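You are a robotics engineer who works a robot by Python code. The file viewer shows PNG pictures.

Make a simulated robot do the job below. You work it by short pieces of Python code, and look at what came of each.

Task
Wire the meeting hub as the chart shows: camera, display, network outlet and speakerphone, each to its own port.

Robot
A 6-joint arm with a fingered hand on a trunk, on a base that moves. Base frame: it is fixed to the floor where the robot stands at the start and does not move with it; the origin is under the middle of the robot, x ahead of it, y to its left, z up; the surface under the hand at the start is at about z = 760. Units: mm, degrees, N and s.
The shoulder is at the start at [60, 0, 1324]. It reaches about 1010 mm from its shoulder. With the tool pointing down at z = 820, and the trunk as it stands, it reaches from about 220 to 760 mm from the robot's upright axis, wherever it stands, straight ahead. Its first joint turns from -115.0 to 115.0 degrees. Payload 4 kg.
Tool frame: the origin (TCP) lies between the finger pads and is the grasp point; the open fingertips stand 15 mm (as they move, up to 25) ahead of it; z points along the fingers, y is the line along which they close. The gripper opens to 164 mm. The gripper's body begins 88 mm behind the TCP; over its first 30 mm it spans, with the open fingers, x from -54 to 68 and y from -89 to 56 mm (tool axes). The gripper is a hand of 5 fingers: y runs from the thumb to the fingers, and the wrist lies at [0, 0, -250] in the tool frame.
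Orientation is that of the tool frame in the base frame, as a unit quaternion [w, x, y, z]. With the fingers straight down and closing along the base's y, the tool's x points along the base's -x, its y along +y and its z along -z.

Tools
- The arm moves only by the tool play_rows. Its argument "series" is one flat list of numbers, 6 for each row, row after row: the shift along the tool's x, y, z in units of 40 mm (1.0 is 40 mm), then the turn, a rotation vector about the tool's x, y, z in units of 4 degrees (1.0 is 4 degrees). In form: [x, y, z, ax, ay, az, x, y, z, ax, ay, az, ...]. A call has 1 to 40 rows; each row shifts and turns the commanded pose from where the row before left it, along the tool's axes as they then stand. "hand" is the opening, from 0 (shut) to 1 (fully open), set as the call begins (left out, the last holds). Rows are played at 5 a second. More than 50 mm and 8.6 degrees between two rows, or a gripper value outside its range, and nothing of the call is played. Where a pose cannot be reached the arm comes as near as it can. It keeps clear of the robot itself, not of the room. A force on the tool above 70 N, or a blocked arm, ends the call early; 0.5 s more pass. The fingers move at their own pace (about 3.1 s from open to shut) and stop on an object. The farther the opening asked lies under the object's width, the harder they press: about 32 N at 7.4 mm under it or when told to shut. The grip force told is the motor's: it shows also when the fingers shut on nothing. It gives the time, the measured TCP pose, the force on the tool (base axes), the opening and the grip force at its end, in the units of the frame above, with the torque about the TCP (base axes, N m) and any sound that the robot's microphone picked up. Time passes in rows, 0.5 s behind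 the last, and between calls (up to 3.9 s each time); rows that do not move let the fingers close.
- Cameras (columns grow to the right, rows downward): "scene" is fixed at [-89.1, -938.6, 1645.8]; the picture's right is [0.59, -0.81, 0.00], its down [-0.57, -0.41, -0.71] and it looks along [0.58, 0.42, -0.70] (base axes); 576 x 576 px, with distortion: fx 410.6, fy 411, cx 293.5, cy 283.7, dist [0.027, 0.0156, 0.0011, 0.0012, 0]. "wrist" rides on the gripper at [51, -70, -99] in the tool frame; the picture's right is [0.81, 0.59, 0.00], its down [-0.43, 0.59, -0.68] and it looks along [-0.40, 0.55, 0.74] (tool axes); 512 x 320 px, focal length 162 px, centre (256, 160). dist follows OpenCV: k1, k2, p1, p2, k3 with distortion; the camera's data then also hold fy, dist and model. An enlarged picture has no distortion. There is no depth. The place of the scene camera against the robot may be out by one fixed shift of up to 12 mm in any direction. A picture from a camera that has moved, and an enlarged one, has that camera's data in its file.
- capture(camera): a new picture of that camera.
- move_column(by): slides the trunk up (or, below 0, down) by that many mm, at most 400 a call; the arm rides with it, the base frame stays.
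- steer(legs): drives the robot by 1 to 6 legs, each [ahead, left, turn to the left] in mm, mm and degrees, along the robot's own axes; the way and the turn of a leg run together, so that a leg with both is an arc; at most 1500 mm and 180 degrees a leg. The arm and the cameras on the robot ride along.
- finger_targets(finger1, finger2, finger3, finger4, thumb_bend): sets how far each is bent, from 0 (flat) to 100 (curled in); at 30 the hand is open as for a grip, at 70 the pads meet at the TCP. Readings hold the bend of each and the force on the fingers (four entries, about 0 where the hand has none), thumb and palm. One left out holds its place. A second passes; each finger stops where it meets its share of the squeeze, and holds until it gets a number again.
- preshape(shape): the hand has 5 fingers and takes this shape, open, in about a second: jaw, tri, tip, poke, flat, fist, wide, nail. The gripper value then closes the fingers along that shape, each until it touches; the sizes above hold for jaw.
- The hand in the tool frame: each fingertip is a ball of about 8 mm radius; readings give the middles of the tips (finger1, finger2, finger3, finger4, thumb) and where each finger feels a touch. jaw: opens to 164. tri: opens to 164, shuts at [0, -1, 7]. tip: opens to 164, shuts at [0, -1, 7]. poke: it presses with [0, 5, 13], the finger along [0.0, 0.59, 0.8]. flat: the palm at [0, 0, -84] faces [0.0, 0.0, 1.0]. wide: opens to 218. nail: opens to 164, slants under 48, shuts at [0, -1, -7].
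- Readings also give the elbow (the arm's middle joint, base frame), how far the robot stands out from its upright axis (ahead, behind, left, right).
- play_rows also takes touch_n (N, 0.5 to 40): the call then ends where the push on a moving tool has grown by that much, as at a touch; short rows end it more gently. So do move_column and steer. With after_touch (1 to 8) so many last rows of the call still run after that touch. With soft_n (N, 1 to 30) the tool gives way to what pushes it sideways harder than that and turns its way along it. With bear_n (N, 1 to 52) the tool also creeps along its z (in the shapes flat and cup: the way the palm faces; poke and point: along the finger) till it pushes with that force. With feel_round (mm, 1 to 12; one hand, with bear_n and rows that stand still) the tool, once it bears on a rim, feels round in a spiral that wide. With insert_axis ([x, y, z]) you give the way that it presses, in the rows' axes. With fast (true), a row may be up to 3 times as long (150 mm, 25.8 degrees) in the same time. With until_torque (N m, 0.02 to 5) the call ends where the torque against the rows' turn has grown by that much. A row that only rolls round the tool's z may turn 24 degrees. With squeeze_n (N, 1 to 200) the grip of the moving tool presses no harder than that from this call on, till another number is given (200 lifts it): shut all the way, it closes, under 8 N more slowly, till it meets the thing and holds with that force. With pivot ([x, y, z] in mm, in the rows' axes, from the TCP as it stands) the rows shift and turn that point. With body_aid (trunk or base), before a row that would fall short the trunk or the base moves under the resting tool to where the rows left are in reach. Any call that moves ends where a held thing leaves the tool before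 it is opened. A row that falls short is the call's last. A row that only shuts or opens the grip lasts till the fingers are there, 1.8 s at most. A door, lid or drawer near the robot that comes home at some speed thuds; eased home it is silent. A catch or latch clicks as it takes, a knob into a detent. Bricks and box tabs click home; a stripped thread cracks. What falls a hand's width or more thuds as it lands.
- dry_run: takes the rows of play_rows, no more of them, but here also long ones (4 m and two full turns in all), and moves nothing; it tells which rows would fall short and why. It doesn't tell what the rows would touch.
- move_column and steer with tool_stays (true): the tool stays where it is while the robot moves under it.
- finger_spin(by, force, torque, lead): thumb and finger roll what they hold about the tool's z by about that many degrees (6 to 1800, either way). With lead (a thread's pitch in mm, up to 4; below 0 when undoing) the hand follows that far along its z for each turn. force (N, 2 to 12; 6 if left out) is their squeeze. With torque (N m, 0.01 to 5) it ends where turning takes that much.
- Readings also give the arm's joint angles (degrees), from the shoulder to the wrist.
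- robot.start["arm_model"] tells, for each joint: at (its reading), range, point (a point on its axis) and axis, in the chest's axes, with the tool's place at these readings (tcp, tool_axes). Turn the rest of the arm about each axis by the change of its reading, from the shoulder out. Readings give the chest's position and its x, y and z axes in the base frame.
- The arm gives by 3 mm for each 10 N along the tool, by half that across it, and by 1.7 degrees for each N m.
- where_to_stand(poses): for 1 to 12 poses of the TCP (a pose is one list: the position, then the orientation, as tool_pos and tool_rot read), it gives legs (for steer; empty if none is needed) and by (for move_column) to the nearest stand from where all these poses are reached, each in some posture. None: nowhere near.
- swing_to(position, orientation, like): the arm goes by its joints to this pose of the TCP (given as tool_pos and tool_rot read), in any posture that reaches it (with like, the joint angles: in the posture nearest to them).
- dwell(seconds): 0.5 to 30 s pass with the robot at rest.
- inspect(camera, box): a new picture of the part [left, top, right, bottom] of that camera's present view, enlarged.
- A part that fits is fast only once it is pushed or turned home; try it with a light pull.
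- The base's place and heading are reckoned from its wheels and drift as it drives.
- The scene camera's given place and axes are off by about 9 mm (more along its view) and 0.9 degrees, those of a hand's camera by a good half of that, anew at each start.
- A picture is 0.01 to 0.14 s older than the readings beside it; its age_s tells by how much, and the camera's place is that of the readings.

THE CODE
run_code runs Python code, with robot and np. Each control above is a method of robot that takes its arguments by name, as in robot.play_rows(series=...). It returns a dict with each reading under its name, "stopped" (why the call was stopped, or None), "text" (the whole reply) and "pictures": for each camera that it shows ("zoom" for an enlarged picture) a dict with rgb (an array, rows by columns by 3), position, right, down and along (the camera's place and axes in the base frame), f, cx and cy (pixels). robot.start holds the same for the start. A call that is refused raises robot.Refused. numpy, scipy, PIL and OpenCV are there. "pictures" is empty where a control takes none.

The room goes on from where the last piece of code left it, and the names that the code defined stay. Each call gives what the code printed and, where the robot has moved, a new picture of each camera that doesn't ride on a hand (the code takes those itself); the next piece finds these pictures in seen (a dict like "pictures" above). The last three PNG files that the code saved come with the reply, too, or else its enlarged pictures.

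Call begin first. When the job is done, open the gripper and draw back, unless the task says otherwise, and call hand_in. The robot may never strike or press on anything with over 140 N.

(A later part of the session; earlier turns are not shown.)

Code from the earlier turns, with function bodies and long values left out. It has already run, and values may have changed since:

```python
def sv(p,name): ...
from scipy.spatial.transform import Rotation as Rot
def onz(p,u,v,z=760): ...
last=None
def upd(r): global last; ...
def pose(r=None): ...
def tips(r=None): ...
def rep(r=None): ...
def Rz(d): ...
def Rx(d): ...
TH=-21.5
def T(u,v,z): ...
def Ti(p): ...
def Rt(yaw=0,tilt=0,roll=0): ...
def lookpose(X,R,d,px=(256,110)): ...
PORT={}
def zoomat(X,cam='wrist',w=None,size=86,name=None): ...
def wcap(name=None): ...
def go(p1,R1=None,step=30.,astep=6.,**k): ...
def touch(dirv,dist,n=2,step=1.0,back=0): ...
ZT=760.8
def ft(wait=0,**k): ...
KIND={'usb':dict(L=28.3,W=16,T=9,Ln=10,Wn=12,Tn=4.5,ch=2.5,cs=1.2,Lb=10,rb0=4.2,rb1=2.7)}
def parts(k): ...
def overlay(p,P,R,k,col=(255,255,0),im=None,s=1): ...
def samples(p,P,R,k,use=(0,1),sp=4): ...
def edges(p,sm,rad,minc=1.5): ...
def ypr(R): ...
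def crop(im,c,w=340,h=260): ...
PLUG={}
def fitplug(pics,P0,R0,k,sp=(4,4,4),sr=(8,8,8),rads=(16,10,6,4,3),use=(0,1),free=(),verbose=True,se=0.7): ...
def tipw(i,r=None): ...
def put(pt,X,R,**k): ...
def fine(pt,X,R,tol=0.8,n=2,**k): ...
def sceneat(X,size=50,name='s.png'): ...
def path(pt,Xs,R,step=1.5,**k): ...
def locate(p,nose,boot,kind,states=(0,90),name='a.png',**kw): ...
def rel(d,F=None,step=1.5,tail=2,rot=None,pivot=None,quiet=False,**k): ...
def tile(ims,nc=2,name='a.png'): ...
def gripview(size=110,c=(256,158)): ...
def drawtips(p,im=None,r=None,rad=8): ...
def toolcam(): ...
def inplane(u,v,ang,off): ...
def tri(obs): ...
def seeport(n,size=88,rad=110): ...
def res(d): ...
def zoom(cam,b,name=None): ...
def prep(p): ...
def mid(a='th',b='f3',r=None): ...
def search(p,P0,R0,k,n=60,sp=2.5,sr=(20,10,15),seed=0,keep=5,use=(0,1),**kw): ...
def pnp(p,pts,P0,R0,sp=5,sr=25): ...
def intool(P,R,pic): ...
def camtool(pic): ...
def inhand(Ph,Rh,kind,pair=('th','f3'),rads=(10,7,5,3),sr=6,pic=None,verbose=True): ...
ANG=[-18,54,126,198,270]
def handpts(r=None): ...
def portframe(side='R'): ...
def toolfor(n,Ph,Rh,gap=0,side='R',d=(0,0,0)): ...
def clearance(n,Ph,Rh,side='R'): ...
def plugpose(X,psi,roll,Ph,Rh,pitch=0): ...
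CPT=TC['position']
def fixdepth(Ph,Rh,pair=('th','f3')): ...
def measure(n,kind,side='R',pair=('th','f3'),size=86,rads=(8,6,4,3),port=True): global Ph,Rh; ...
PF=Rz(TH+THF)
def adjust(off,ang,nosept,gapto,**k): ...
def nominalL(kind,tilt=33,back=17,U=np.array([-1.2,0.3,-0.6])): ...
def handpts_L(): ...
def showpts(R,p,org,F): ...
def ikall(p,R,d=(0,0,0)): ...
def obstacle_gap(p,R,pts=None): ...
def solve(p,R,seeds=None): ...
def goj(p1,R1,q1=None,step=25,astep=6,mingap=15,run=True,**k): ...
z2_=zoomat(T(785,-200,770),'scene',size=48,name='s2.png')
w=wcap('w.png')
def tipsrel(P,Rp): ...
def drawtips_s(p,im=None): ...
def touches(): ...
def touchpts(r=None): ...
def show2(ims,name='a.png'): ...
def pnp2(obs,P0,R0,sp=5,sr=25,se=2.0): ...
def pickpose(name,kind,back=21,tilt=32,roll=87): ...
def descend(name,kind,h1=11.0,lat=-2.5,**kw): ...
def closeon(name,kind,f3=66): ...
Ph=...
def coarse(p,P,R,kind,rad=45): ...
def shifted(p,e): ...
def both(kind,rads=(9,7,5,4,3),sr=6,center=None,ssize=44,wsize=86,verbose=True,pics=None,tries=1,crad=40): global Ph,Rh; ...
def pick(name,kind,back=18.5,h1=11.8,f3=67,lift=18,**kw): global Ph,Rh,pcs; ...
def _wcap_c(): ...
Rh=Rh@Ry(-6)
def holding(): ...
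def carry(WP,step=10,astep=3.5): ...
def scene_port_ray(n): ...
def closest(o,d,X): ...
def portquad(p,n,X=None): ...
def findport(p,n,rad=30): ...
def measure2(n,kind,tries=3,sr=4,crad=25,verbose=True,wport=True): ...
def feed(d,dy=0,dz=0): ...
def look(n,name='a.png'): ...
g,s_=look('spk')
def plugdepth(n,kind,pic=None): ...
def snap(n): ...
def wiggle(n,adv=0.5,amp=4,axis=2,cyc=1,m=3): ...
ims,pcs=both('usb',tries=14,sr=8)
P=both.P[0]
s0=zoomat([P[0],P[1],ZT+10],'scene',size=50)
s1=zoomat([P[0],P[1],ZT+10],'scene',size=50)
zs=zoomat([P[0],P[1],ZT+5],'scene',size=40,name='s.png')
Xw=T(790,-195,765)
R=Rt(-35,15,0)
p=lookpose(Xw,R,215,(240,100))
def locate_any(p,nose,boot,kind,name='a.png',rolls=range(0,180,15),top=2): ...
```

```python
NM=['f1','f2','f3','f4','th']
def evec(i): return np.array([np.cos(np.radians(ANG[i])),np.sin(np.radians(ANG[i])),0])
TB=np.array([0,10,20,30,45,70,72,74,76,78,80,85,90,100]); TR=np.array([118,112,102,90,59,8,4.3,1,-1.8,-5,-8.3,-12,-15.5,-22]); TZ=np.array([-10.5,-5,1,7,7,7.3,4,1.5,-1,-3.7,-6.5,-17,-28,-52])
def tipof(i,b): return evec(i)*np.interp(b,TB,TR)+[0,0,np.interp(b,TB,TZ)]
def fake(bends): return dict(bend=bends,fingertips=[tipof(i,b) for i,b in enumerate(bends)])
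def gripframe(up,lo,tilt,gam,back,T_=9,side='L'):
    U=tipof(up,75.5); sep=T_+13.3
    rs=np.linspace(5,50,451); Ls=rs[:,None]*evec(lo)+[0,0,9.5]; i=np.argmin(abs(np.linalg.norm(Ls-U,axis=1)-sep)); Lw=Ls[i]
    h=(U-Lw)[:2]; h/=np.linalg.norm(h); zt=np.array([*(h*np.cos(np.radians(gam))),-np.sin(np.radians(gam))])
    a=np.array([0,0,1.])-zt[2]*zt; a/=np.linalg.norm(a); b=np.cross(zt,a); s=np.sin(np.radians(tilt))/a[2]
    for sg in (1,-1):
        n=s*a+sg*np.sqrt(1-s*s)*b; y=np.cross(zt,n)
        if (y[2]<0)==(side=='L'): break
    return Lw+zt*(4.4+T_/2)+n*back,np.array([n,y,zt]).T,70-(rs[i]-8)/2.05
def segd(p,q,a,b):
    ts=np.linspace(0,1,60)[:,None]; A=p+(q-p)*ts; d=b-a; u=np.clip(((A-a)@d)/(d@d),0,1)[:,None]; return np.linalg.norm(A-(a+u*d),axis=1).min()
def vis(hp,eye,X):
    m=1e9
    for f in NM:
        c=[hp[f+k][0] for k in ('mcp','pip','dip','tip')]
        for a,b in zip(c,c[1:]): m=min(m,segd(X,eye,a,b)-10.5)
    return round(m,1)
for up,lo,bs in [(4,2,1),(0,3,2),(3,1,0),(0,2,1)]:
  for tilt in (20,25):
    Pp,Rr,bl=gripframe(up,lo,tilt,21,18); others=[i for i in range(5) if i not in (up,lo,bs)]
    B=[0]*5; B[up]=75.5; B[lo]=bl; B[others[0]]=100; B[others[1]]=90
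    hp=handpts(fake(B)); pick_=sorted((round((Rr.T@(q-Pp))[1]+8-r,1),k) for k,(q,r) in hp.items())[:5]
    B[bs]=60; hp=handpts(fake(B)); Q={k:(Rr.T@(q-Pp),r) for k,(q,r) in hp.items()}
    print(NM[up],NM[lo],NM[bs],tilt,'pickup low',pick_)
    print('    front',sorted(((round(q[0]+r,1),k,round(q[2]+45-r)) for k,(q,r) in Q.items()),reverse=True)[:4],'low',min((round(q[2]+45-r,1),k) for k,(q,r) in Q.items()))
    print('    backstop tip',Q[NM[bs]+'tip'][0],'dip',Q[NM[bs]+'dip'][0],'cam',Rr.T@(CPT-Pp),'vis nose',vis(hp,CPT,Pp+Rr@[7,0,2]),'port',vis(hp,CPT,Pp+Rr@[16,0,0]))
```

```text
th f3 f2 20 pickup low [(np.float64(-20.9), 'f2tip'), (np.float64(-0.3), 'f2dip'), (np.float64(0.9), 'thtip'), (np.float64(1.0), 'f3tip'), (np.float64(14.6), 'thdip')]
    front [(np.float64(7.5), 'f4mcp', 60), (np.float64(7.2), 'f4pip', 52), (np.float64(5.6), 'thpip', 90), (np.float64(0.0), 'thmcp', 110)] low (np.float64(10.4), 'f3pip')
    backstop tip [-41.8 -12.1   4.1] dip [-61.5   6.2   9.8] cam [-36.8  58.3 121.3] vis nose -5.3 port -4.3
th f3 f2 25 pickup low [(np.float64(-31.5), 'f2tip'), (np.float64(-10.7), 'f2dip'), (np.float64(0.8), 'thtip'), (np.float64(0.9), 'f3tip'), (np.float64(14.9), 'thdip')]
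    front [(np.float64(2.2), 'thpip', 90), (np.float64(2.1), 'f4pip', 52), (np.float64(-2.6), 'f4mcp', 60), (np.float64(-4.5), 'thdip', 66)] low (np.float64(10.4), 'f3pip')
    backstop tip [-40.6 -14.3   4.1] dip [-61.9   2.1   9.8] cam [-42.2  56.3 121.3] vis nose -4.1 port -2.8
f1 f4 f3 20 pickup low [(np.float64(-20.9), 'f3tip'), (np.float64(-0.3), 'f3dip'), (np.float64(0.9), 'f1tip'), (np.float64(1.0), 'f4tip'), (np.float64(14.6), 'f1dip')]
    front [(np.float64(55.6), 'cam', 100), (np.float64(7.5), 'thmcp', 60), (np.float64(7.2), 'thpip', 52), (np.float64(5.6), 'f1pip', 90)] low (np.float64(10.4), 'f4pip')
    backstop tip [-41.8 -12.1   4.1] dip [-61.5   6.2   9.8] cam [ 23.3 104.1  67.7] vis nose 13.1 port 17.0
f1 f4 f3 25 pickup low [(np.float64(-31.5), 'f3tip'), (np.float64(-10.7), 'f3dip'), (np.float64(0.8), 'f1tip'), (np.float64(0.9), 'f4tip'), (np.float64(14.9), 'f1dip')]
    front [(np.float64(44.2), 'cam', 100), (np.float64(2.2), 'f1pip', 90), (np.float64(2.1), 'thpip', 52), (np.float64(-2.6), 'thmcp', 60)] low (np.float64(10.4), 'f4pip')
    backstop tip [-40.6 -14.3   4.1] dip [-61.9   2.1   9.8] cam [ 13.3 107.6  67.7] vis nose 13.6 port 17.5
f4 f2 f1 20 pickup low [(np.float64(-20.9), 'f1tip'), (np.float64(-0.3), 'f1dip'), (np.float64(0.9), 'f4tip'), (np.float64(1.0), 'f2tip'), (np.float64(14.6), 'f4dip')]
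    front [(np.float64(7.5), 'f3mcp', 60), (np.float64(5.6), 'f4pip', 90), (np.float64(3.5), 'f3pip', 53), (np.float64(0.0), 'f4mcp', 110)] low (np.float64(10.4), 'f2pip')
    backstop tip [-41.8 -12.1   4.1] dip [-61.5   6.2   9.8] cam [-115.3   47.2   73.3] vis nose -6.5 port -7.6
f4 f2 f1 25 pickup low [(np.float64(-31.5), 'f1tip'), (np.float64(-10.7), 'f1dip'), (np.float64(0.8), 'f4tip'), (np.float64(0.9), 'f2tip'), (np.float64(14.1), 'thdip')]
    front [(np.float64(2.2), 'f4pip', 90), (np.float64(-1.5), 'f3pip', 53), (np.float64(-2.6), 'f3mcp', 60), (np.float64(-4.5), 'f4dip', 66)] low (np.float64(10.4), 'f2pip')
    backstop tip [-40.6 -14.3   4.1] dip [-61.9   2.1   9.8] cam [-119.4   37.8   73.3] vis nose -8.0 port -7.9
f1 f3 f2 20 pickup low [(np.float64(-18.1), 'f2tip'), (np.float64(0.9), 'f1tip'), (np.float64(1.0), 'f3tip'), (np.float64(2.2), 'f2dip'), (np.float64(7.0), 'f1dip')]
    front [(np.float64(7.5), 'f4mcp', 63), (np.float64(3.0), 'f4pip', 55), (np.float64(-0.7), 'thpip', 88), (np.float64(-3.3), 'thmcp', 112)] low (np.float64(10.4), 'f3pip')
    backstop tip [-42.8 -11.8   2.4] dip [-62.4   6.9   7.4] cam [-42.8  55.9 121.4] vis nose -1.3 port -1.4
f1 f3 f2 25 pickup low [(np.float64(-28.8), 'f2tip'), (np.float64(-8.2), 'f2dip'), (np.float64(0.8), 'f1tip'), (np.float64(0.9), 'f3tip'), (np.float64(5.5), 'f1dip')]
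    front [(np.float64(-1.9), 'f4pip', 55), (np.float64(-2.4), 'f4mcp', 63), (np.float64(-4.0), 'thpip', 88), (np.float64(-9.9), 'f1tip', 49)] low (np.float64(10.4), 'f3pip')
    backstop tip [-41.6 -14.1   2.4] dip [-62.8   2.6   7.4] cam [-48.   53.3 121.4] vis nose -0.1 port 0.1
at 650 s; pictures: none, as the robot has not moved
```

```python
go(T(620,-380,960),step=10,quiet=True)
ft(1,finger1=30,finger3=30); ft(6,finger4=30); ft(7,finger2=0); tips()
ft(10,thumb_bend=100); ft(8,finger4=100); tips()
ft(6,finger1=76,finger3=59); ft(1,finger1=76); tips()
for tilt in (10,12,14):
    Pp,Rr,bl=gripframe(0,2,tilt,23,19); B=[76,0,bl,90,100]; hp=handpts(fake(B))
    print(tilt,'pickup low',[(float(a),b) for a,b in sorted((round((Rr.T@(q-Pp))[1]+8-r,1),k) for k,(q,r) in hp.items())[:7]])
    B[1]=57; hp=handpts(fake(B)); Q={k:(Rz(5)@Rr.T@(q-Pp),r) for k,(q,r) in hp.items()}
    print('   front',[(float(a),b,int(c)) for a,b,c in sorted(((round(q[0]+r,1),k,round(q[2]+45-r)) for k,(q,r) in Q.items()),reverse=True)[:5]],'low',min((round(q[2]+45-r,1),k) for k,(q,r) in Q.items()))
    print('   f2',Q['f2tip'][0],Q['f2dip'][0],'vis',vis(hp,CPT,Pp+Rr@[7,0,2]),vis(hp,CPT,Pp+Rr@[16,0,0]),'cam',Q['cam'][0])
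w=wcap('w.png')
```

```text
w 111.1 F 0.0 bend [30.0, 2.0, 30.0, 30.0, 0.0] 
   tips [[84.3, -27.8, 7.4], [69.2, 95.0, -10.8], [-53.1, 73.2, 7.1], [-86.1, -27.8, 6.4], [0.5, -117.6, -13.5]] ff [0.0, 0.1, 0.0, 0.1, 0.0, 0.0]
w 101.6 F 0.1 bend [30.0, 2.0, 30.0, 91.0, 100.0] 
   tips [[84.3, -27.8, 7.4], [69.2, 95.0, -10.8], [-53.1, 73.2, 7.1], [16.0, 5.8, -28.5], [-0.4, 30.4, -47.1]] ff [0.1, 0.1, 0.0, 0.0, 0.1, 0.0]
w 39.8 F 0.1 bend [76.0, 2.0, 59.0, 93.0, 100.0] 
   tips [[-2.5, 0.9, -1.7], [69.2, 95.0, -10.8], [-18.6, 25.1, 6.3], [17.0, 5.6, -33.3], [-0.1, 30.2, -48.2]] ff [0.1, 0.1, 0.0, 0.0, 0.0, 0.0]
10 pickup low [(1.0, 'f3tip'), (1.1, 'f1tip'), (3.4, 'f2tip'), (8.4, 'f1dip'), (17.8, 'f1pip'), (20.3, 'f4dip'), (20.3, 'f4tip')]
   front [(17.3, 'f4mcp', 66), (11.2, 'f4pip', 55), (4.5, 'thmcp', 115), (3.8, 'palm', 53), (-0.3, 'thpip', 86)] low (np.float64(12.5), 'f3pip')
   f2 [-50.4 -12.1   0.5] [-66.7   8.4   6.8] vis -1.2 -1.1 cam [-39.5  56.4 142.5]
12 pickup low [(-1.0, 'f2tip'), (1.0, 'f3tip'), (1.1, 'f1tip'), (7.9, 'f1dip'), (16.7, 'f1pip'), (18.2, 'f2dip'), (19.5, 'f4tip')]
   front [(13.4, 'f4mcp', 66), (9.3, 'f4pip', 55), (1.6, 'thmcp', 115), (-0.4, 'palm', 53), (-1.6, 'thpip', 86)] low (np.float64(12.5), 'f3pip')
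   f2 [-50.  -13.3   0.5] [-67.    6.6   6.8] vis -0.7 -0.6 cam [-41.7  55.6 142.5]
14 pickup low [(-5.4, 'f2tip'), (1.0, 'f3tip'), (1.1, 'f1tip'), (7.4, 'f1dip'), (14.1, 'f2dip'), (15.6, 'f1pip'), (18.7, 'f4tip')]
   front [(9.4, 'f4mcp', 66), (7.4, 'f4pip', 55), (-1.4, 'thmcp', 115), (-2.9, 'thpip', 86), (-4.6, 'palm', 53)] low (np.float64(12.5), 'f3pip')
   f2 [-49.5 -14.4   0.5] [-67.3   4.8   6.8] vis -0.2 -0.0 cam [-43.9  54.7 142.5]
at 698 s; pictures: scene, w.png
```

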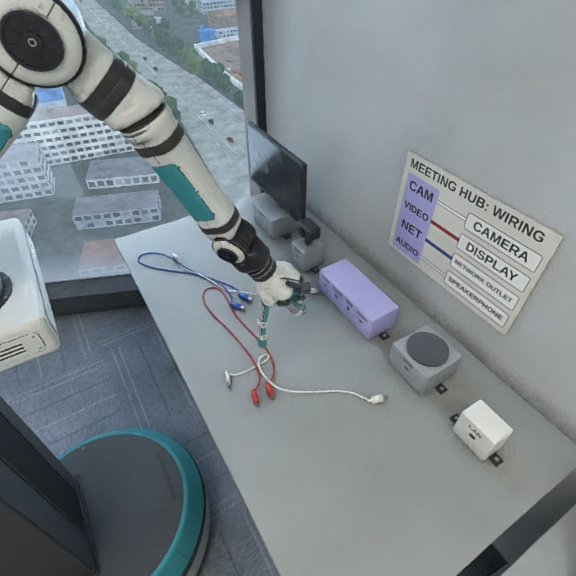

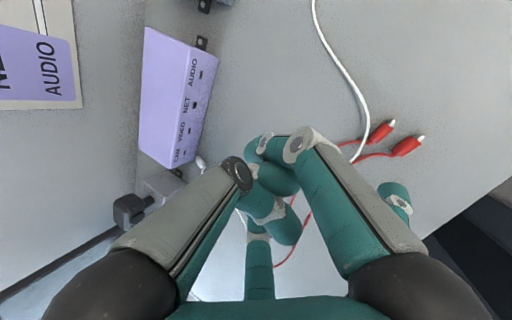

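```python
Pp,Rr,bl=gripframe(0,2,12,22,19)
p,R=toolfor('AUDIO',Pp,Rr,60,'L'); goj(p+[0,0,50],R,mingap=5)
go(p,R,step=4,touch_n=4,quiet=True)
p,R=toolfor('AUDIO',Pp,Rr,30,'L'); go(p,R,step=2,touch_n=3,tail=3)
touch(PF[:,0],30,2.2,step=0.8)
p,R=pose(); print('shoulder gap',PF.T@(p+R@Pp-PORT['AUDIO']),last['finger forces'],touches())
s_=zoomat(PORT['AUDIO']+PF@[-30,50,20],'scene',size=90,name='s.png'); w=wcap('w.png')
rel([-40,0,0],PF,step=4,quiet=True)
```

```text
goj to [ -7.  84.   0.  60. -81.  69. -73.] rows 13 gap (np.float64(39.9), 'f3tip', 'devices')
t 702.0 pos [537.0, -628.2, 870.5] F [-0.13, -0.02, 0.01] T [-0.03, 0.0, 0.03] stop None J [-6.8, 83.6, 0.0, 60.6, -81.5, 68.3, -72.4]
   err [-1.2 -0.5  0.7]
t 709.0 pos [567.4, -638.7, 818.8] F [-0.08, 0.22, -0.03] T [-0.02, 0.0, -0.01] stop None J [-6.6, 99.8, 0.0, 35.1, -78.3, 70.3, -82.6]
   err [ 1.3  0.2 -1. ] [-0.   0.2  0. ]
t 713.8 pos [583.4, -646.0, 818.0] F [-6.7, 3.2, 2.7] T [0.16, -0.35, 0.75] stop stopped in row 21: the force on the tool changed by as much as was asked; the commanded pose now lies on the row's line, as far along as the tool got J [-6.4, 108.2, 0.0, 18.6, -76.1, 71.1, -90.9]
shoulder gap [-11.2   0.1  -1.8] [0.0, 0.0, 0.1, 8.3, 0.1, 0.0] ['touch: [-, -, -, [-50.2, -20.2, -82.7], -]']
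at 717 s; pictures: scene, s.png, w.png
```

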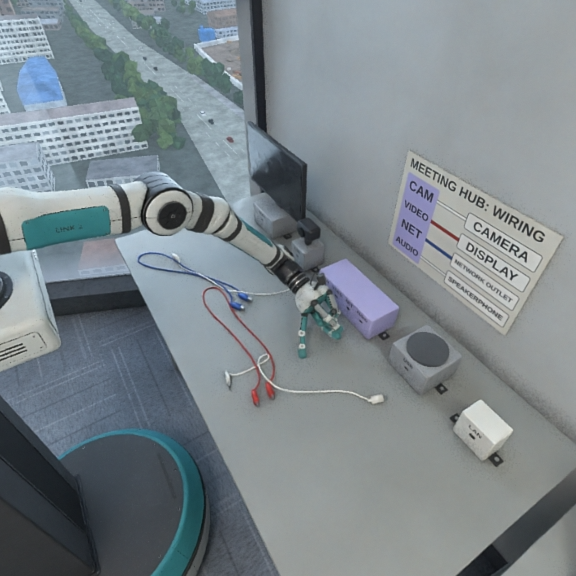

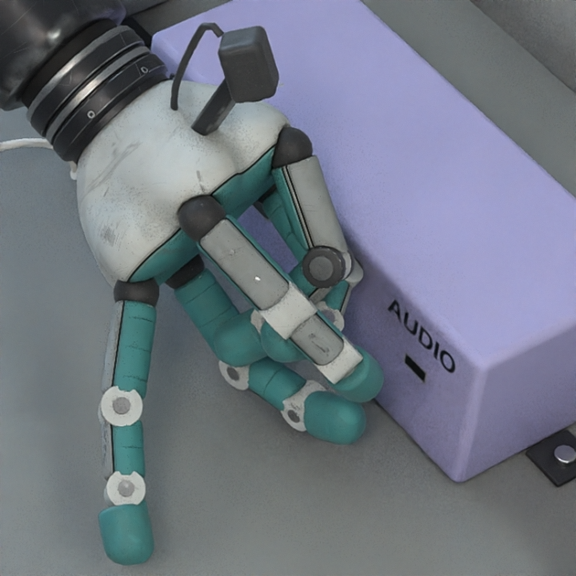

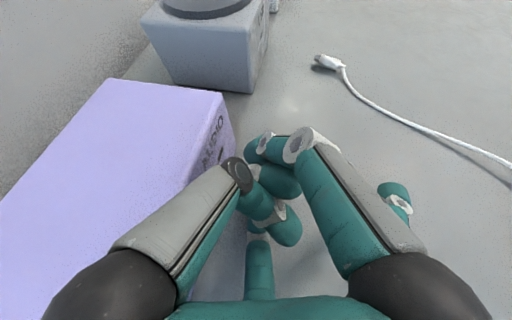

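```python
rel([-30,0,70],PF,step=10,quiet=True)
upd(robot.move_column(by=-200,tool_stays=True)); rep()
def nominalL(kind,tilt=12,back=19,gam=26):
    return gripframe(0,2,tilt,gam,back,KIND[kind]['T'])[:2]
def pickpose(name,kind,back=19,tilt=12,roll=90,gam=25):
    P,R=PLUG[name]; psi=ypr(R)[0]; Ph_,Rh_=nominalL(kind,tilt=tilt,back=back,gam=gam)
    P=np.array([P[0],P[1],ZT+KIND[kind]['W']/2]); p,Rg=plugpose(P,psi,roll,Ph_,Rh_); return P,Rz(TH+psi),p,Rg
P,R=PLUG['w2a']; Rp=Rz(TH+ypr(R)[0]); PLUG['w2a']=(P+Rp@[0,-6,0],Rp@Rx(90))
ft(1,finger3=56)
P,Rp,p,Rg=pickpose('w2a','usb'); print([ (Rp.T@(p+Rg@np.array(f)-[P[0],P[1],ZT])).round(1).tolist() for f in last['fingertips']])
goj(p+[0,0,70],Rg,mingap=10)
descend('w2a','usb',h1=12.0)
s_=zoomat(P+Rp@[-30,0,10],'scene',size=90,name='s.png'); g=gripview(130,(248,150)); sv(g,'z.png')
```

```text
t 722.5 pos [515.2, -618.2, 890.6] F [0.5, -1.3, 0.6] T [-0.02, -0.01, 0.0] stop None J [-7.2, 51.6, 0.0, 86.2, -78.8, 70.1, -79.2]
[[-18.6, -12.8, 10.4], [-133.4, 17.4, 8.1], [-22.0, 21.5, 17.4], [-43.4, -34.2, 33.4], [-48.5, -11.1, 56.7]]
goj to [  38.   63.    0.   53.   31.   65. -161.] rows 21 gap (np.float64(3.1), 'f3tip', 'table')
Traceback (most recent call last):
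  File "code102", line 12, in <module>
    goj(p+[0,0,70],Rg,mingap=10)
    ~~~^^^^^^^^^^^^^^^^^^^^^^^^^
  File "code68", line 28, in goj
    if g[0]<mingap: raise RuntimeError('too near')
                    ^^^^^^^^^^^^^^^^^^^^^^^^^^^^^^
RuntimeError: too near
at 724 s; pictures: scene
```

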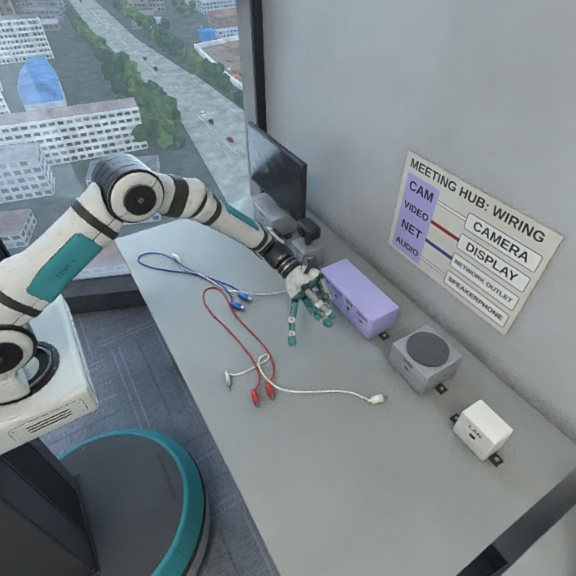

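```python
def gos(p1,R1,mingap=15,**k):
    p0,R0=pose(); rv=Rot.from_matrix(R0.T@R1).as_rotvec(); hp=handpts()
    g=min((obstacle_gap(p0+(p1-p0)*t,R0@Rot.from_rotvec(rv*t).as_matrix(),hp) for t in np.linspace(0.05,1,20)),key=lambda x:x[0])
    if g[0]<mingap: raise RuntimeError(f'too near {g}')
    return go(p1,R1,**k)
gos(p+[0,0,90],Rg,step=20,astep=4)
gos(p+[0,0,55],Rg,step=10,quiet=True)
descend('w2a','usb',h1=12.0)
s_=zoomat(P+Rp@[-30,0,10],'scene',size=90,name='s.png'); g=gripview(130,(248,150)); sv(g,'z.png')
```

```text
t 730.4 pos [436.2, -809.1, 858.7] F [0.8, 1.3, -1.4] T [0.03, 0.01, 0.01] stop None J [38.0, 60.5, 0.0, 53.6, 30.8, 65.4, -159.7]
   err [1.8 0.3 0.3] [-0.4  0.  -0.4]
t 739.1 pos [432.6, -812.1, 770.7] F [-0.02, 0.2, -0.11] T [0.0, 0.02, 0.02] stop None J [38.2, 69.5, 0.0, 50.1, 32.2, 61.3, -163.3]
[array([-18.3, -16.1,  12.6]), array([-21.8,  18.2,  19.6])] [0.0, 0.1, 0.0, 0.0, 0.1, 0.0]
at 739 s; pictures: scene, s.png, z.png
```

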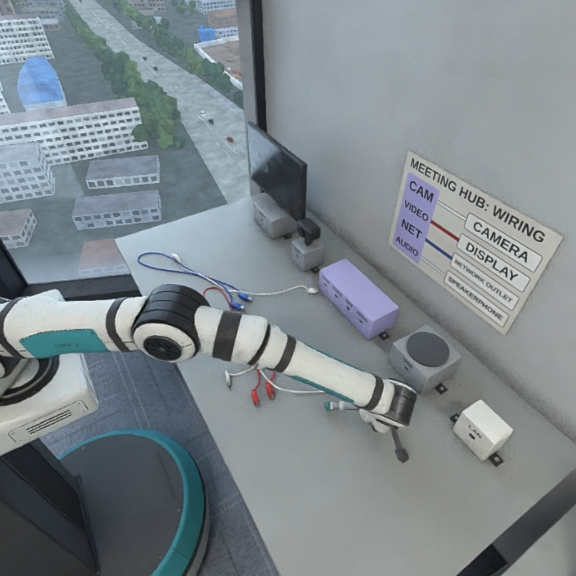

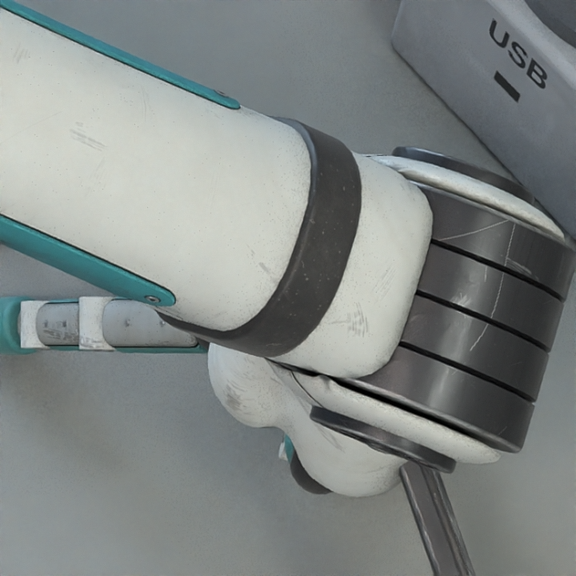

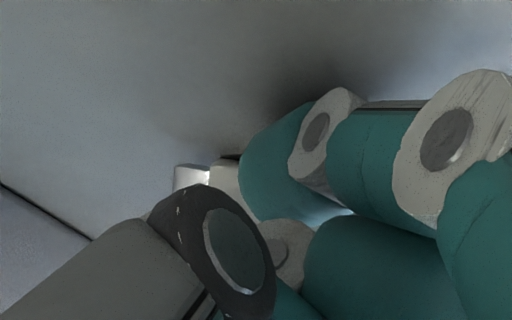

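```python
rel([0,0,2],Rp,quiet=True); rel([0,7,0],Rp,quiet=True); rel([0,0,-2.5],Rp,touch_n=3,quiet=True); print(tipsrel(P,Rp),last['finger forces'])
Z=[gripview(110,(244,150))['rgb']]
closeon('w2a','usb',67); Z.append(gripview(110,(244,150))['rgb'])
rel([0,0,6],step=1.5,quiet=True); rel([0,0,14],step=3,tail=3,quiet=True); tips(); print(touches())
Z.append(gripview(110,(244,150))['rgb']); tile(Z)
```

```text
[array([-17.8,  -9.1,  11.9]), array([-21.3,  25.2,  18.9])] [0.1, 0.0, 0.0, 0.1, 0.0, 0.1]
w 41.2 F 3.2 bend [77.0, 2.0, 59.0, 94.0, 100.0] 
   tips [[-4.0, -0.1, -2.9], [69.2, 95.0, -10.8], [-13.8, 20.7, 12.0], [17.6, 6.6, -34.8], [0.5, 30.9, -49.2]] ff [3.6, 0.1, 3.5, 0.0, 0.1, 0.0]
['touch: [[-6.3, 6.2, 5.3], -, [-10.5, 16.5, 12.9], -, -]'] [array([-15.3,  -8.7,  16.1]), array([-18. ,  18.2,  11.5])] [1.76, 1.14, 4.53]
t 746.8 pos [438.8, -805.2, 778.2] F [1.0, 1.1, 4.0] T [0.03, 0.02, -0.02] stop stopped in row 2: the held thing left the tool; the commanded pose is now the measured one J [37.7, 68.1, 0.0, 51.7, 32.3, 60.8, -163.1]
w 44.4 F 3.6 bend [75.0, 2.0, 66.0, 94.0, 100.0] 
   tips [[0.6, -1.2, -0.2], [69.2, 95.0, -10.8], [-6.9, 9.0, 10.3], [17.4, 5.4, -33.8], [-0.3, 31.2, -49.8]] ff [4.4, 0.0, 3.0, 0.0, 0.1, 0.0]
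['touch: [[0.6, -1.0, 7.5], -, [-1.8, 4.4, 7.8], -, -]']
at 747 s; pictures: scene, a.png
```

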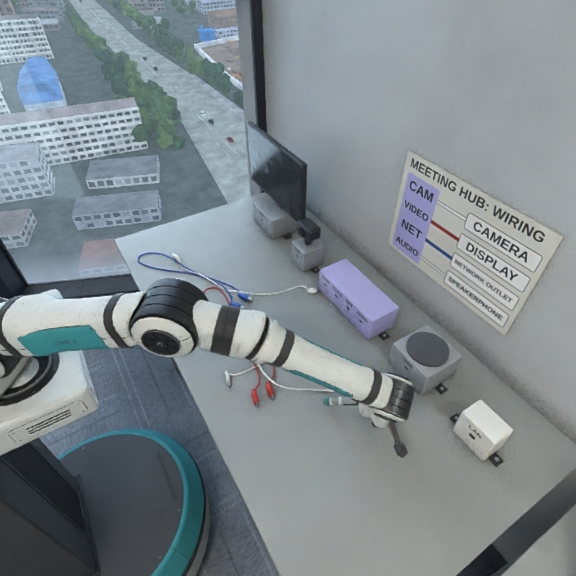

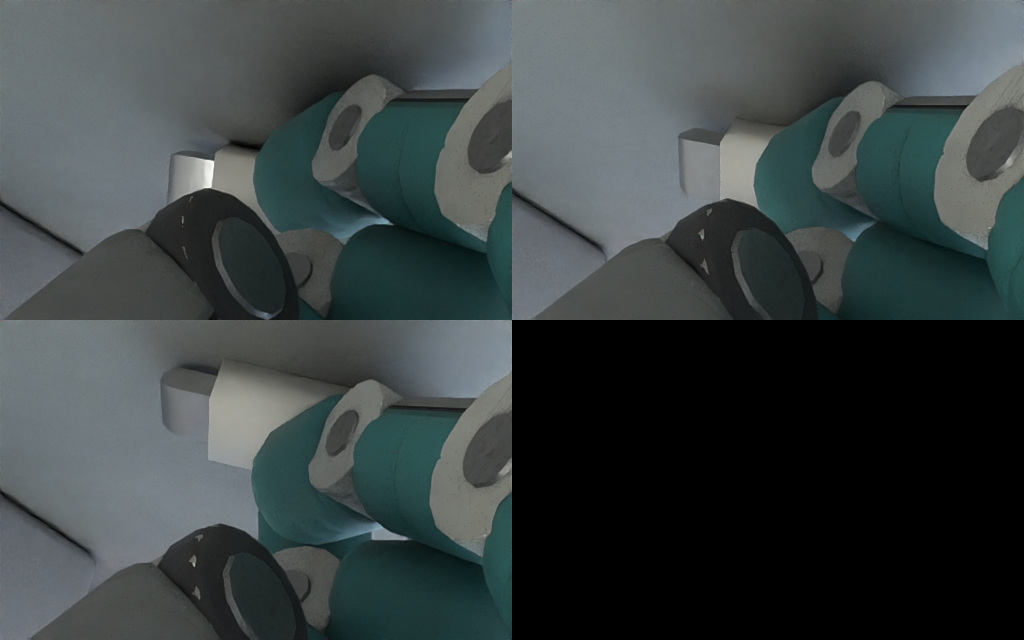

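```python
rel([0,0,15],step=3,quiet=True); ft(1.5,finger3=55,finger1=68); rel([0,0,25],step=8,quiet=True); ft(1.5,finger1=76); tips()
gos(*plugpose(T(640,-450,860),-19,50,*nominalL('usb')),step=15,astep=4,quiet=True)
zs=zoomat(P,'scene',size=40,name='s.png')
```

```text
t 747.8 pos [437.7, -805.4, 776.3] F [0.2, 0.7, 1.0] T [-0.04, -0.03, 0.0] stop stopped in row 2: the held thing left the tool; the commanded pose is now the measured one J [37.7, 68.1, 0.0, 51.6, 32.3, 60.9, -163.0]
w 41.6 F 0.0 bend [76.0, 2.0, 55.0, 94.0, 100.0] 
   tips [[-1.8, 0.9, -2.2], [69.2, 95.0, -10.8], [-23.1, 30.5, 6.0], [18.5, 5.7, -35.1], [-0.1, 31.8, -49.3]] ff [0.0, 0.0, 0.0, 0.0, 0.0, 0.1]
at 758 s; pictures: scene, s.png
```

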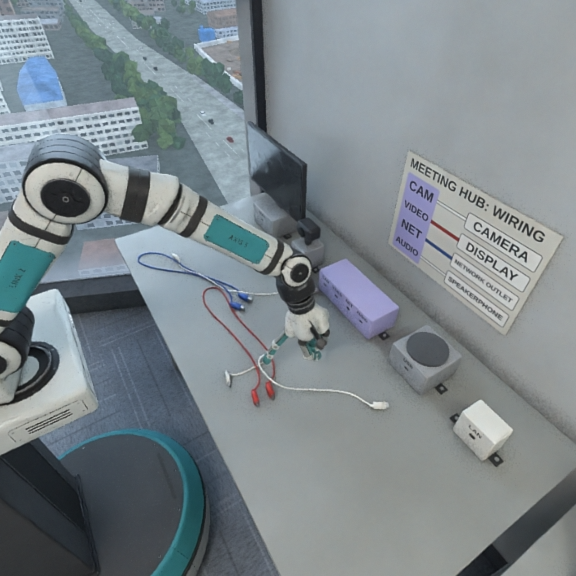

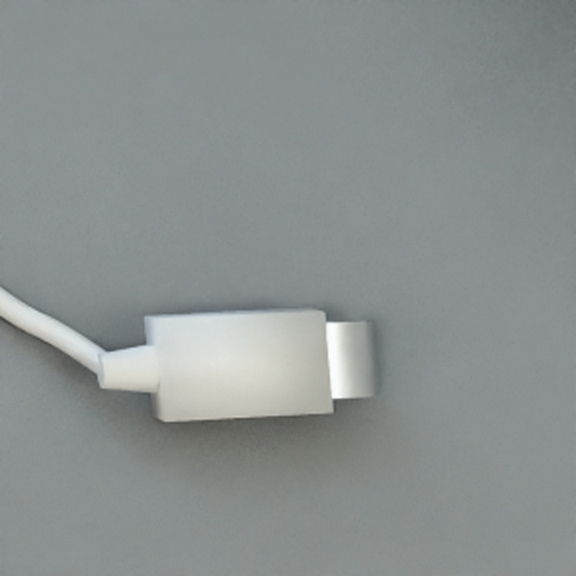

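```python
import inspect as _ins, types
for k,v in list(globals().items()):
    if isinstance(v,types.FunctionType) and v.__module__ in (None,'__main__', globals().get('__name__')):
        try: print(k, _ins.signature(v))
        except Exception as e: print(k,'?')
r=robot.dwell(seconds=0.5)
print(r['text'])
c=robot.capture(camera='scene')
from PIL import Image
Image.fromarray(c['pictures']['scene']['rgb']).resize((1152,1152),Image.LANCZOS).save('scene.png')
```

```text
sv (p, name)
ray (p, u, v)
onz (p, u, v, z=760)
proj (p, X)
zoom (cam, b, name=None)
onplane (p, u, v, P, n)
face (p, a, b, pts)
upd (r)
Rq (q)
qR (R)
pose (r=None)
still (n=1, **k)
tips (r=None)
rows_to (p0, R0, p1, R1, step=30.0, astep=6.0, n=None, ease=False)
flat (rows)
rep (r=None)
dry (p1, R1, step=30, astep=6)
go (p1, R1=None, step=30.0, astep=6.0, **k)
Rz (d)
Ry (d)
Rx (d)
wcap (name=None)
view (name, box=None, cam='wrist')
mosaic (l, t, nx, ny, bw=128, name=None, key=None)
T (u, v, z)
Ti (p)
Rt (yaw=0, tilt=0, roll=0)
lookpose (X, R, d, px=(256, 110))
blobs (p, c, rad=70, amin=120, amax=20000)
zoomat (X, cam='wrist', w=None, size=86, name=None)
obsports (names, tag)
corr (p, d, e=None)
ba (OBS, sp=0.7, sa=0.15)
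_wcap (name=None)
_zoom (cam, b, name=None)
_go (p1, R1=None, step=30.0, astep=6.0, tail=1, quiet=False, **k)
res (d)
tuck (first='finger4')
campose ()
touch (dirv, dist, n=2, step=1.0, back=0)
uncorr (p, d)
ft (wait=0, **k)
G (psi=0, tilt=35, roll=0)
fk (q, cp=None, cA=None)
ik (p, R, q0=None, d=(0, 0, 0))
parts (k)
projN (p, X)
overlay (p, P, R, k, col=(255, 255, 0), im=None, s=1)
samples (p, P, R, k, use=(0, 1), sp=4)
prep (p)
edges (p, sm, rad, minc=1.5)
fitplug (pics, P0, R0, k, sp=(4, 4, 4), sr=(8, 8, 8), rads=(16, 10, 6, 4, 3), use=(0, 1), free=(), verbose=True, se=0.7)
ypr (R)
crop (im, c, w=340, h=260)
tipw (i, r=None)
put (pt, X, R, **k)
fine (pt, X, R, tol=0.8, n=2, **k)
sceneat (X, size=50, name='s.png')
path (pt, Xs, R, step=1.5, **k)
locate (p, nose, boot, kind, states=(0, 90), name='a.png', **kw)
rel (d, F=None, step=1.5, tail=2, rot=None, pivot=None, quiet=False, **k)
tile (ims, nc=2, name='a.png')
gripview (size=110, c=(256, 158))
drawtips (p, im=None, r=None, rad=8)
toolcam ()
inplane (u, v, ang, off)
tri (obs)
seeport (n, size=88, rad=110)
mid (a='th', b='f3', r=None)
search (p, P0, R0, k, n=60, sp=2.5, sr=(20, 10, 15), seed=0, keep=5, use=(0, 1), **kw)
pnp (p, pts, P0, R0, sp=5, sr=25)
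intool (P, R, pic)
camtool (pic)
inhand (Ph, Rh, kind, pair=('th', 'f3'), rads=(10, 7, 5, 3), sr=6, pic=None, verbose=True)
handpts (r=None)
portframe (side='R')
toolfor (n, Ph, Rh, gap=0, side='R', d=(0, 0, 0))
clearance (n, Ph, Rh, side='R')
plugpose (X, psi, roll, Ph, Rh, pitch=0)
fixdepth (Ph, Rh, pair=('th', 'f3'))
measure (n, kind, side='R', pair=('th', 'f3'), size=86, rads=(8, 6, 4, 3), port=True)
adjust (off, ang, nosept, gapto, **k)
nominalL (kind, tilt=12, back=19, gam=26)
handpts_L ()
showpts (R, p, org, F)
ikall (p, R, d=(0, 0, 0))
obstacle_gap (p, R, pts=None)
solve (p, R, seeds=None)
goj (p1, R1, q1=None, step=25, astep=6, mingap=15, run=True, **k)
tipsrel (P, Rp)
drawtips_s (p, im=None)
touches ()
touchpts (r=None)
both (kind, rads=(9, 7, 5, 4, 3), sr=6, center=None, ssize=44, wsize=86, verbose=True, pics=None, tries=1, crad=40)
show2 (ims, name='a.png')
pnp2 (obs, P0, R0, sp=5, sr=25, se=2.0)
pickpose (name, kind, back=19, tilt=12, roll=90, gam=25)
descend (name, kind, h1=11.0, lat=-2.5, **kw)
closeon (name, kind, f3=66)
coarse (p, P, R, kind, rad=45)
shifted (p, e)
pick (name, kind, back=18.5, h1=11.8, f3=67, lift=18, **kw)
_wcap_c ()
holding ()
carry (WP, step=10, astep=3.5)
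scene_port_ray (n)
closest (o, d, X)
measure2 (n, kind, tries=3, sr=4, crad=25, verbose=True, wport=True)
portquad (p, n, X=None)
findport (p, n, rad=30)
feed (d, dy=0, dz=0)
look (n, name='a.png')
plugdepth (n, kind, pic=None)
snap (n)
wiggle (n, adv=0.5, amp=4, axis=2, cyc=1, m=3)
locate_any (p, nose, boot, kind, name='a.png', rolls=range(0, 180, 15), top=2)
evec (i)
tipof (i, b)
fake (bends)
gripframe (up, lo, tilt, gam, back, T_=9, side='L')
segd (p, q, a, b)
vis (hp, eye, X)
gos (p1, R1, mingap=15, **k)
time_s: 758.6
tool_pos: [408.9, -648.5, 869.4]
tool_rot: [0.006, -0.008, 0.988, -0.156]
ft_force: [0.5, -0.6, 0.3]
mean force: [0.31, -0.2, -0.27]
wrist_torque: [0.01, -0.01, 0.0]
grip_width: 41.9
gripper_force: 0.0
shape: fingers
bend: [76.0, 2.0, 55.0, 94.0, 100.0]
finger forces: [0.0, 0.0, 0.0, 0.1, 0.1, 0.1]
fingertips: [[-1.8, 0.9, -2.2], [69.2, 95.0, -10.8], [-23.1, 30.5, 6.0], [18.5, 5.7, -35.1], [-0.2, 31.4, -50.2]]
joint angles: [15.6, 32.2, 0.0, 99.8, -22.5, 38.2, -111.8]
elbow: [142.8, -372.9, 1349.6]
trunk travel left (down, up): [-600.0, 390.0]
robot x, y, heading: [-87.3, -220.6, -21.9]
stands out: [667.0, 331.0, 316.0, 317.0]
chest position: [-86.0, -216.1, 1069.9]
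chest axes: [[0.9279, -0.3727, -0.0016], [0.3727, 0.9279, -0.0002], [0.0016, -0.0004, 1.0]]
at 759 s; pictures: scene, scene.png
```

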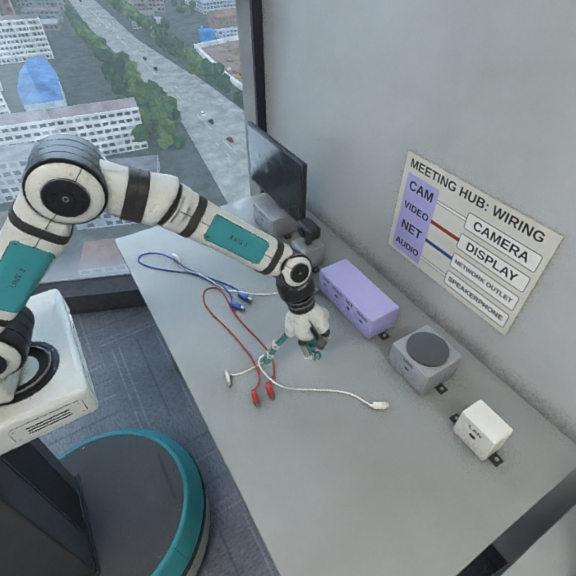

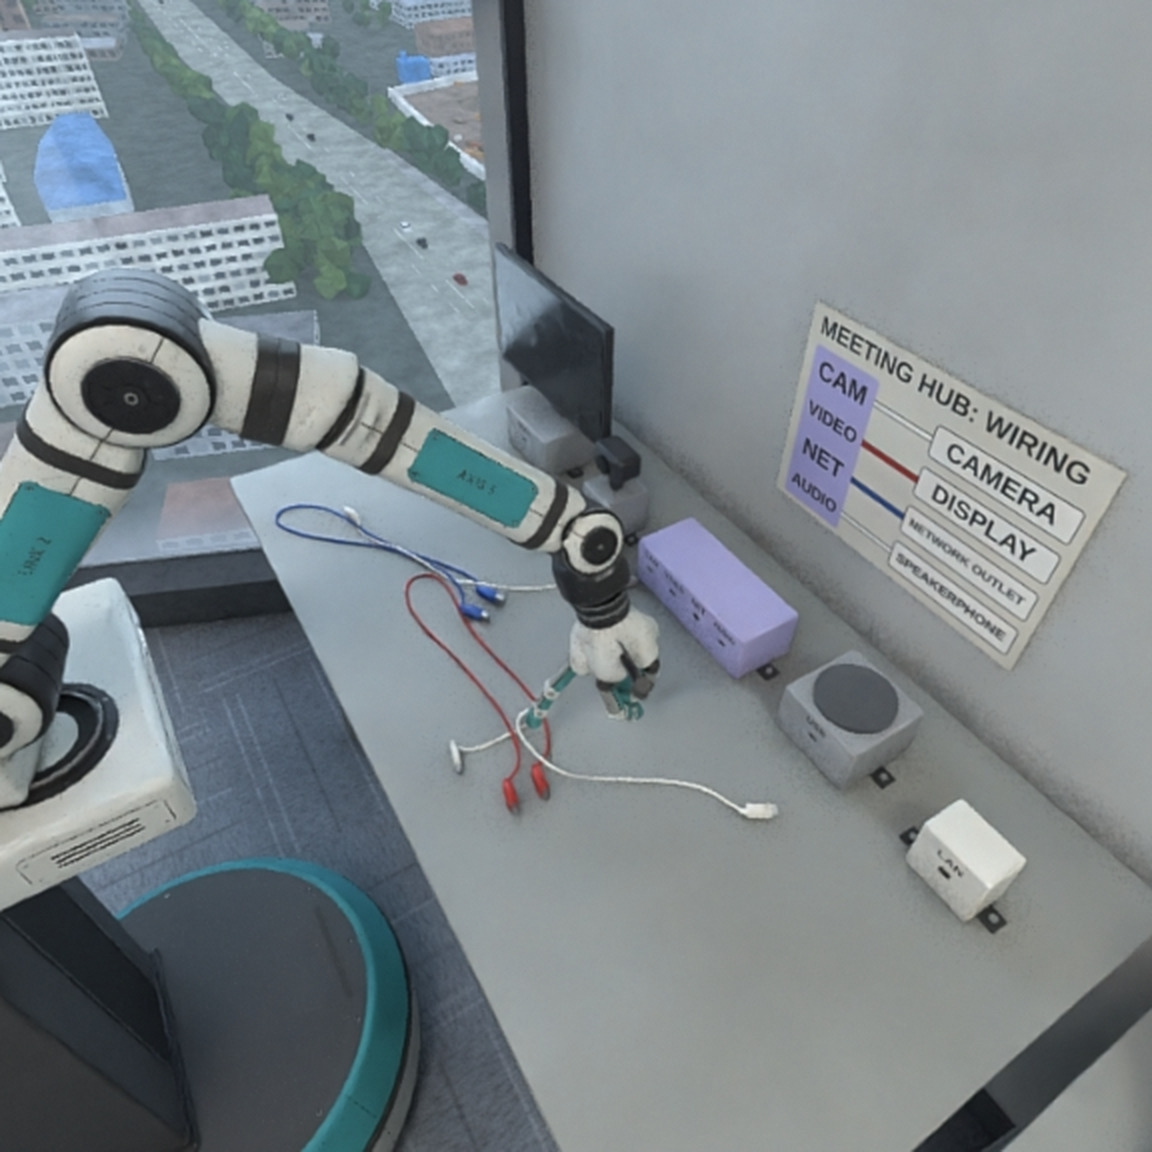

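```python
import os
print(os.getcwd(), os.listdir('.'))
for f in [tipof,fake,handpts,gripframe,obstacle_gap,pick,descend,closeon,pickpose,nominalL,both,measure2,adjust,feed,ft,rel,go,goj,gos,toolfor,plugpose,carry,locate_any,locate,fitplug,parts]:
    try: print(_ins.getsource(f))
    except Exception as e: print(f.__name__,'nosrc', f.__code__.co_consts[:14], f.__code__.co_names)
print(KIND)
for b in range(0,101,10): print(b,np.round(tipof(0,b),1))
```

```text
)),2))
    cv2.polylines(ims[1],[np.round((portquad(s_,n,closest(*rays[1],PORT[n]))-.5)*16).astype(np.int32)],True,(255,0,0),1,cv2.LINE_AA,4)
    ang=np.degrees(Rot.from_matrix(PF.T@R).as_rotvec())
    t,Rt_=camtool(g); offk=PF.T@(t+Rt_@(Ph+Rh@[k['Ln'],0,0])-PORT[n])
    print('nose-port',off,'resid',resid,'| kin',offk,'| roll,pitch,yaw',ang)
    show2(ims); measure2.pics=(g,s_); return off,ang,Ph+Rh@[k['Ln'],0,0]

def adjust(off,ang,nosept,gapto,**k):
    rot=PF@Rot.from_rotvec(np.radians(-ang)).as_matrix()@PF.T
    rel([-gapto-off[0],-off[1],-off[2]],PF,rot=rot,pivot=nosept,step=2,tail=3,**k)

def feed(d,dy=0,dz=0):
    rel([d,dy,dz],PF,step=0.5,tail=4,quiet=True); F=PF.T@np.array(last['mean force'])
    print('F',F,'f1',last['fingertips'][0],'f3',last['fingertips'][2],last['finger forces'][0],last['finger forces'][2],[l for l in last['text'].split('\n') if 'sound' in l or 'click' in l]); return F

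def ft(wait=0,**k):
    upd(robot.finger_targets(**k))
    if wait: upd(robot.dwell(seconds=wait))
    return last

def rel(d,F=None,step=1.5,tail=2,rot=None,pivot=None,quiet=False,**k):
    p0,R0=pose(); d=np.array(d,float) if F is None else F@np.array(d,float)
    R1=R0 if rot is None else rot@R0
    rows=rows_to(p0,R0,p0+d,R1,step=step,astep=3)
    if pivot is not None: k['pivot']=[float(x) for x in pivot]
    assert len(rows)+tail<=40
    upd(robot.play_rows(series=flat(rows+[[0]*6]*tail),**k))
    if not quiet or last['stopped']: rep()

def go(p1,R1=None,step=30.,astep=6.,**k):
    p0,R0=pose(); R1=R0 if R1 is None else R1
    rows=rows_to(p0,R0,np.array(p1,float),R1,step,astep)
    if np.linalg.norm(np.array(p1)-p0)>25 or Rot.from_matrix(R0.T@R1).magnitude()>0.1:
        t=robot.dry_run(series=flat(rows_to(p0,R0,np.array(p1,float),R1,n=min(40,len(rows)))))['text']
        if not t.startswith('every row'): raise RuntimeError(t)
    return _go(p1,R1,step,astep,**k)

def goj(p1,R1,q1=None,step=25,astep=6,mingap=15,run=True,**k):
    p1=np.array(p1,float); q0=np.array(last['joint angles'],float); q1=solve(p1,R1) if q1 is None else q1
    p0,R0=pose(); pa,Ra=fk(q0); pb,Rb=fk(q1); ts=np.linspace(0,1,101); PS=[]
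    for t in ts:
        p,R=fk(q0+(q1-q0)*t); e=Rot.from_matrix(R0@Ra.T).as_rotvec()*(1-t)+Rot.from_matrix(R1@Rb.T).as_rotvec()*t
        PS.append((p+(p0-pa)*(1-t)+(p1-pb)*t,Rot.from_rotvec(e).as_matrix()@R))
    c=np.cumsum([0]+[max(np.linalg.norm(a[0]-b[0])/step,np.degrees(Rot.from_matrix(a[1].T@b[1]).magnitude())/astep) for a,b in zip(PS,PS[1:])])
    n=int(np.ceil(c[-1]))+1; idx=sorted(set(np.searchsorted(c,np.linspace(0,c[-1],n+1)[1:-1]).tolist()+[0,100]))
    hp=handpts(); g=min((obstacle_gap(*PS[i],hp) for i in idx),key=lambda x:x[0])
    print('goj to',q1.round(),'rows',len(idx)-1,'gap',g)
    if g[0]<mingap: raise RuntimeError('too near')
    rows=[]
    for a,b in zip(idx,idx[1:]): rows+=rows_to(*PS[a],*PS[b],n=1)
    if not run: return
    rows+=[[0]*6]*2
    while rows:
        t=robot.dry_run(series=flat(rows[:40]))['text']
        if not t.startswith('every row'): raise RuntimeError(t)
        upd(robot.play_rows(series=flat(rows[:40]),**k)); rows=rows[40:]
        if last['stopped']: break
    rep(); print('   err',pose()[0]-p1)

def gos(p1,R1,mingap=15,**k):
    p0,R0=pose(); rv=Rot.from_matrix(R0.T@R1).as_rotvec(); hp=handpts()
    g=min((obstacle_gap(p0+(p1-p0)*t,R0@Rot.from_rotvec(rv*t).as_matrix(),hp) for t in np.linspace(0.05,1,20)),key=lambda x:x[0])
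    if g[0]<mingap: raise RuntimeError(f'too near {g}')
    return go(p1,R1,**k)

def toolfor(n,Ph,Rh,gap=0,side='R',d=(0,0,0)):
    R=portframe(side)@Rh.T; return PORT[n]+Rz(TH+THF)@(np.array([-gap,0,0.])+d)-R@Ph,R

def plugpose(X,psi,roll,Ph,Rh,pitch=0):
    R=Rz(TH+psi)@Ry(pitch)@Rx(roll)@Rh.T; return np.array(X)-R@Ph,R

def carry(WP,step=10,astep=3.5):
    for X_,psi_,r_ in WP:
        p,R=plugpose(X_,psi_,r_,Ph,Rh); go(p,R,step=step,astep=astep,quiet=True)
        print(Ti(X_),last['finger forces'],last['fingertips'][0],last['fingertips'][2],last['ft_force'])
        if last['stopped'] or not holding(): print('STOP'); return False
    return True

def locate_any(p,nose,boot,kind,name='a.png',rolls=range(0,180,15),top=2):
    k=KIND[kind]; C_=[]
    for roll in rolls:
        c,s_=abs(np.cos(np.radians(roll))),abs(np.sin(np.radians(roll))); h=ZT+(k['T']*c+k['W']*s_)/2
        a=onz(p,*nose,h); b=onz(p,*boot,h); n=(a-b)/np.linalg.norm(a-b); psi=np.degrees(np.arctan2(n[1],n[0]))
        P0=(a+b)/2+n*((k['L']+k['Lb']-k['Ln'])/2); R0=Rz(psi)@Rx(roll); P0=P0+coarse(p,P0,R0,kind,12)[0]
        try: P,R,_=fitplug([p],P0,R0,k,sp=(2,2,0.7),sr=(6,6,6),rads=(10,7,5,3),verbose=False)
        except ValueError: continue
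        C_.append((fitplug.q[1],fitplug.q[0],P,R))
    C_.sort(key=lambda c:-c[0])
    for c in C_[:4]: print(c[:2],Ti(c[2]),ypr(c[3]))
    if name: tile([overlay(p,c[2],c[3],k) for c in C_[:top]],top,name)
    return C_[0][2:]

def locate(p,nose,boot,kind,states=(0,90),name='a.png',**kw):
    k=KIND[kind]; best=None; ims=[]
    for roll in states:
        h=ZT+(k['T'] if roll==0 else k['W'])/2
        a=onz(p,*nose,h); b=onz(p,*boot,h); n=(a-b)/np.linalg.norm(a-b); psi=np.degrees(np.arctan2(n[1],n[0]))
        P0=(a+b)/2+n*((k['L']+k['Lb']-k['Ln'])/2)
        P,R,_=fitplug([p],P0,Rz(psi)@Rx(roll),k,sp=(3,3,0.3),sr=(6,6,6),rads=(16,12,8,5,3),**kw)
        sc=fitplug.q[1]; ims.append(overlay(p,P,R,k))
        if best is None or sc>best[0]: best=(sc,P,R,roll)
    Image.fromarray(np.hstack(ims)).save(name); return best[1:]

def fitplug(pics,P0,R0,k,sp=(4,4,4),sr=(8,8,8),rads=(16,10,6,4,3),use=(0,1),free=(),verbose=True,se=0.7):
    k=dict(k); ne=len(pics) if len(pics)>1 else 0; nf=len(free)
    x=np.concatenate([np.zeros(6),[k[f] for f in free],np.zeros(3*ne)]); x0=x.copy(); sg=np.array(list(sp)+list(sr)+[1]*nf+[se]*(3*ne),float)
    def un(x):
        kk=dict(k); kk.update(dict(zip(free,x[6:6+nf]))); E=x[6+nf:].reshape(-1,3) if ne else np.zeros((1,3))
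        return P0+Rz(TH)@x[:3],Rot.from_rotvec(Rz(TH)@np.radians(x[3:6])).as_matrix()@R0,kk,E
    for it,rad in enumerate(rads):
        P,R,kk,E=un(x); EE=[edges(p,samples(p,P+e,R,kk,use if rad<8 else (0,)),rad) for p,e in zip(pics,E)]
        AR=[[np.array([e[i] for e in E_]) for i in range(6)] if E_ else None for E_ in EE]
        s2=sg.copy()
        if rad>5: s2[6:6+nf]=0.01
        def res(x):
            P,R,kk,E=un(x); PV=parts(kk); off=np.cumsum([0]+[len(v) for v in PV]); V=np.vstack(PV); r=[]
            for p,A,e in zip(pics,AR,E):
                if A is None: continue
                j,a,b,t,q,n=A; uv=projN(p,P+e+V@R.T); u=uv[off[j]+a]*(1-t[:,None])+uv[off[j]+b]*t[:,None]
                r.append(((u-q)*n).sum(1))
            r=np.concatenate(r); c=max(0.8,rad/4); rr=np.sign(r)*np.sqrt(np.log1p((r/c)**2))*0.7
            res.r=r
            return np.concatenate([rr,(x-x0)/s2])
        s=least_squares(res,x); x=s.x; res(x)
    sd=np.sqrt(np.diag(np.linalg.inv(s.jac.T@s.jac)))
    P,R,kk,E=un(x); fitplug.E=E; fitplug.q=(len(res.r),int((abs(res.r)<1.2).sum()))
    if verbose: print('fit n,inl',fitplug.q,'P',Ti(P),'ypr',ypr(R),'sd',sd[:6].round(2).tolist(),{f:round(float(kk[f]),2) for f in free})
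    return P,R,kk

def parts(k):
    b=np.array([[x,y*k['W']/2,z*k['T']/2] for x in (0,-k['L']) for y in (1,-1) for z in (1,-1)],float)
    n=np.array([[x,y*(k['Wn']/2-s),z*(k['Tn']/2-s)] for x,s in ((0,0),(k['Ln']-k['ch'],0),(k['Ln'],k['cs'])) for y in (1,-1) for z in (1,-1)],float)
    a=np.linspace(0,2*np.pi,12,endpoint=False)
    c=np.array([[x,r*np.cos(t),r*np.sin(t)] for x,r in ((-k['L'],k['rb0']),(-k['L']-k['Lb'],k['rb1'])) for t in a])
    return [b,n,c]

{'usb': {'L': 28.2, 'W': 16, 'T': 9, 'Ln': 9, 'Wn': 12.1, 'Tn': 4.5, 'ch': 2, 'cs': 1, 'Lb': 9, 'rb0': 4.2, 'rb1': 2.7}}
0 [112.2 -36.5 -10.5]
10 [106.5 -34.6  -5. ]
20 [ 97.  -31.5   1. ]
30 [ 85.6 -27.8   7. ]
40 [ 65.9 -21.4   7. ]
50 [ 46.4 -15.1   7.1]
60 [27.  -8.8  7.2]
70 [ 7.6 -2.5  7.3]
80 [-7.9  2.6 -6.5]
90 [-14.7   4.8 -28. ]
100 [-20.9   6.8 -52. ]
at 759 s; pictures: none, as the robot has not moved
```

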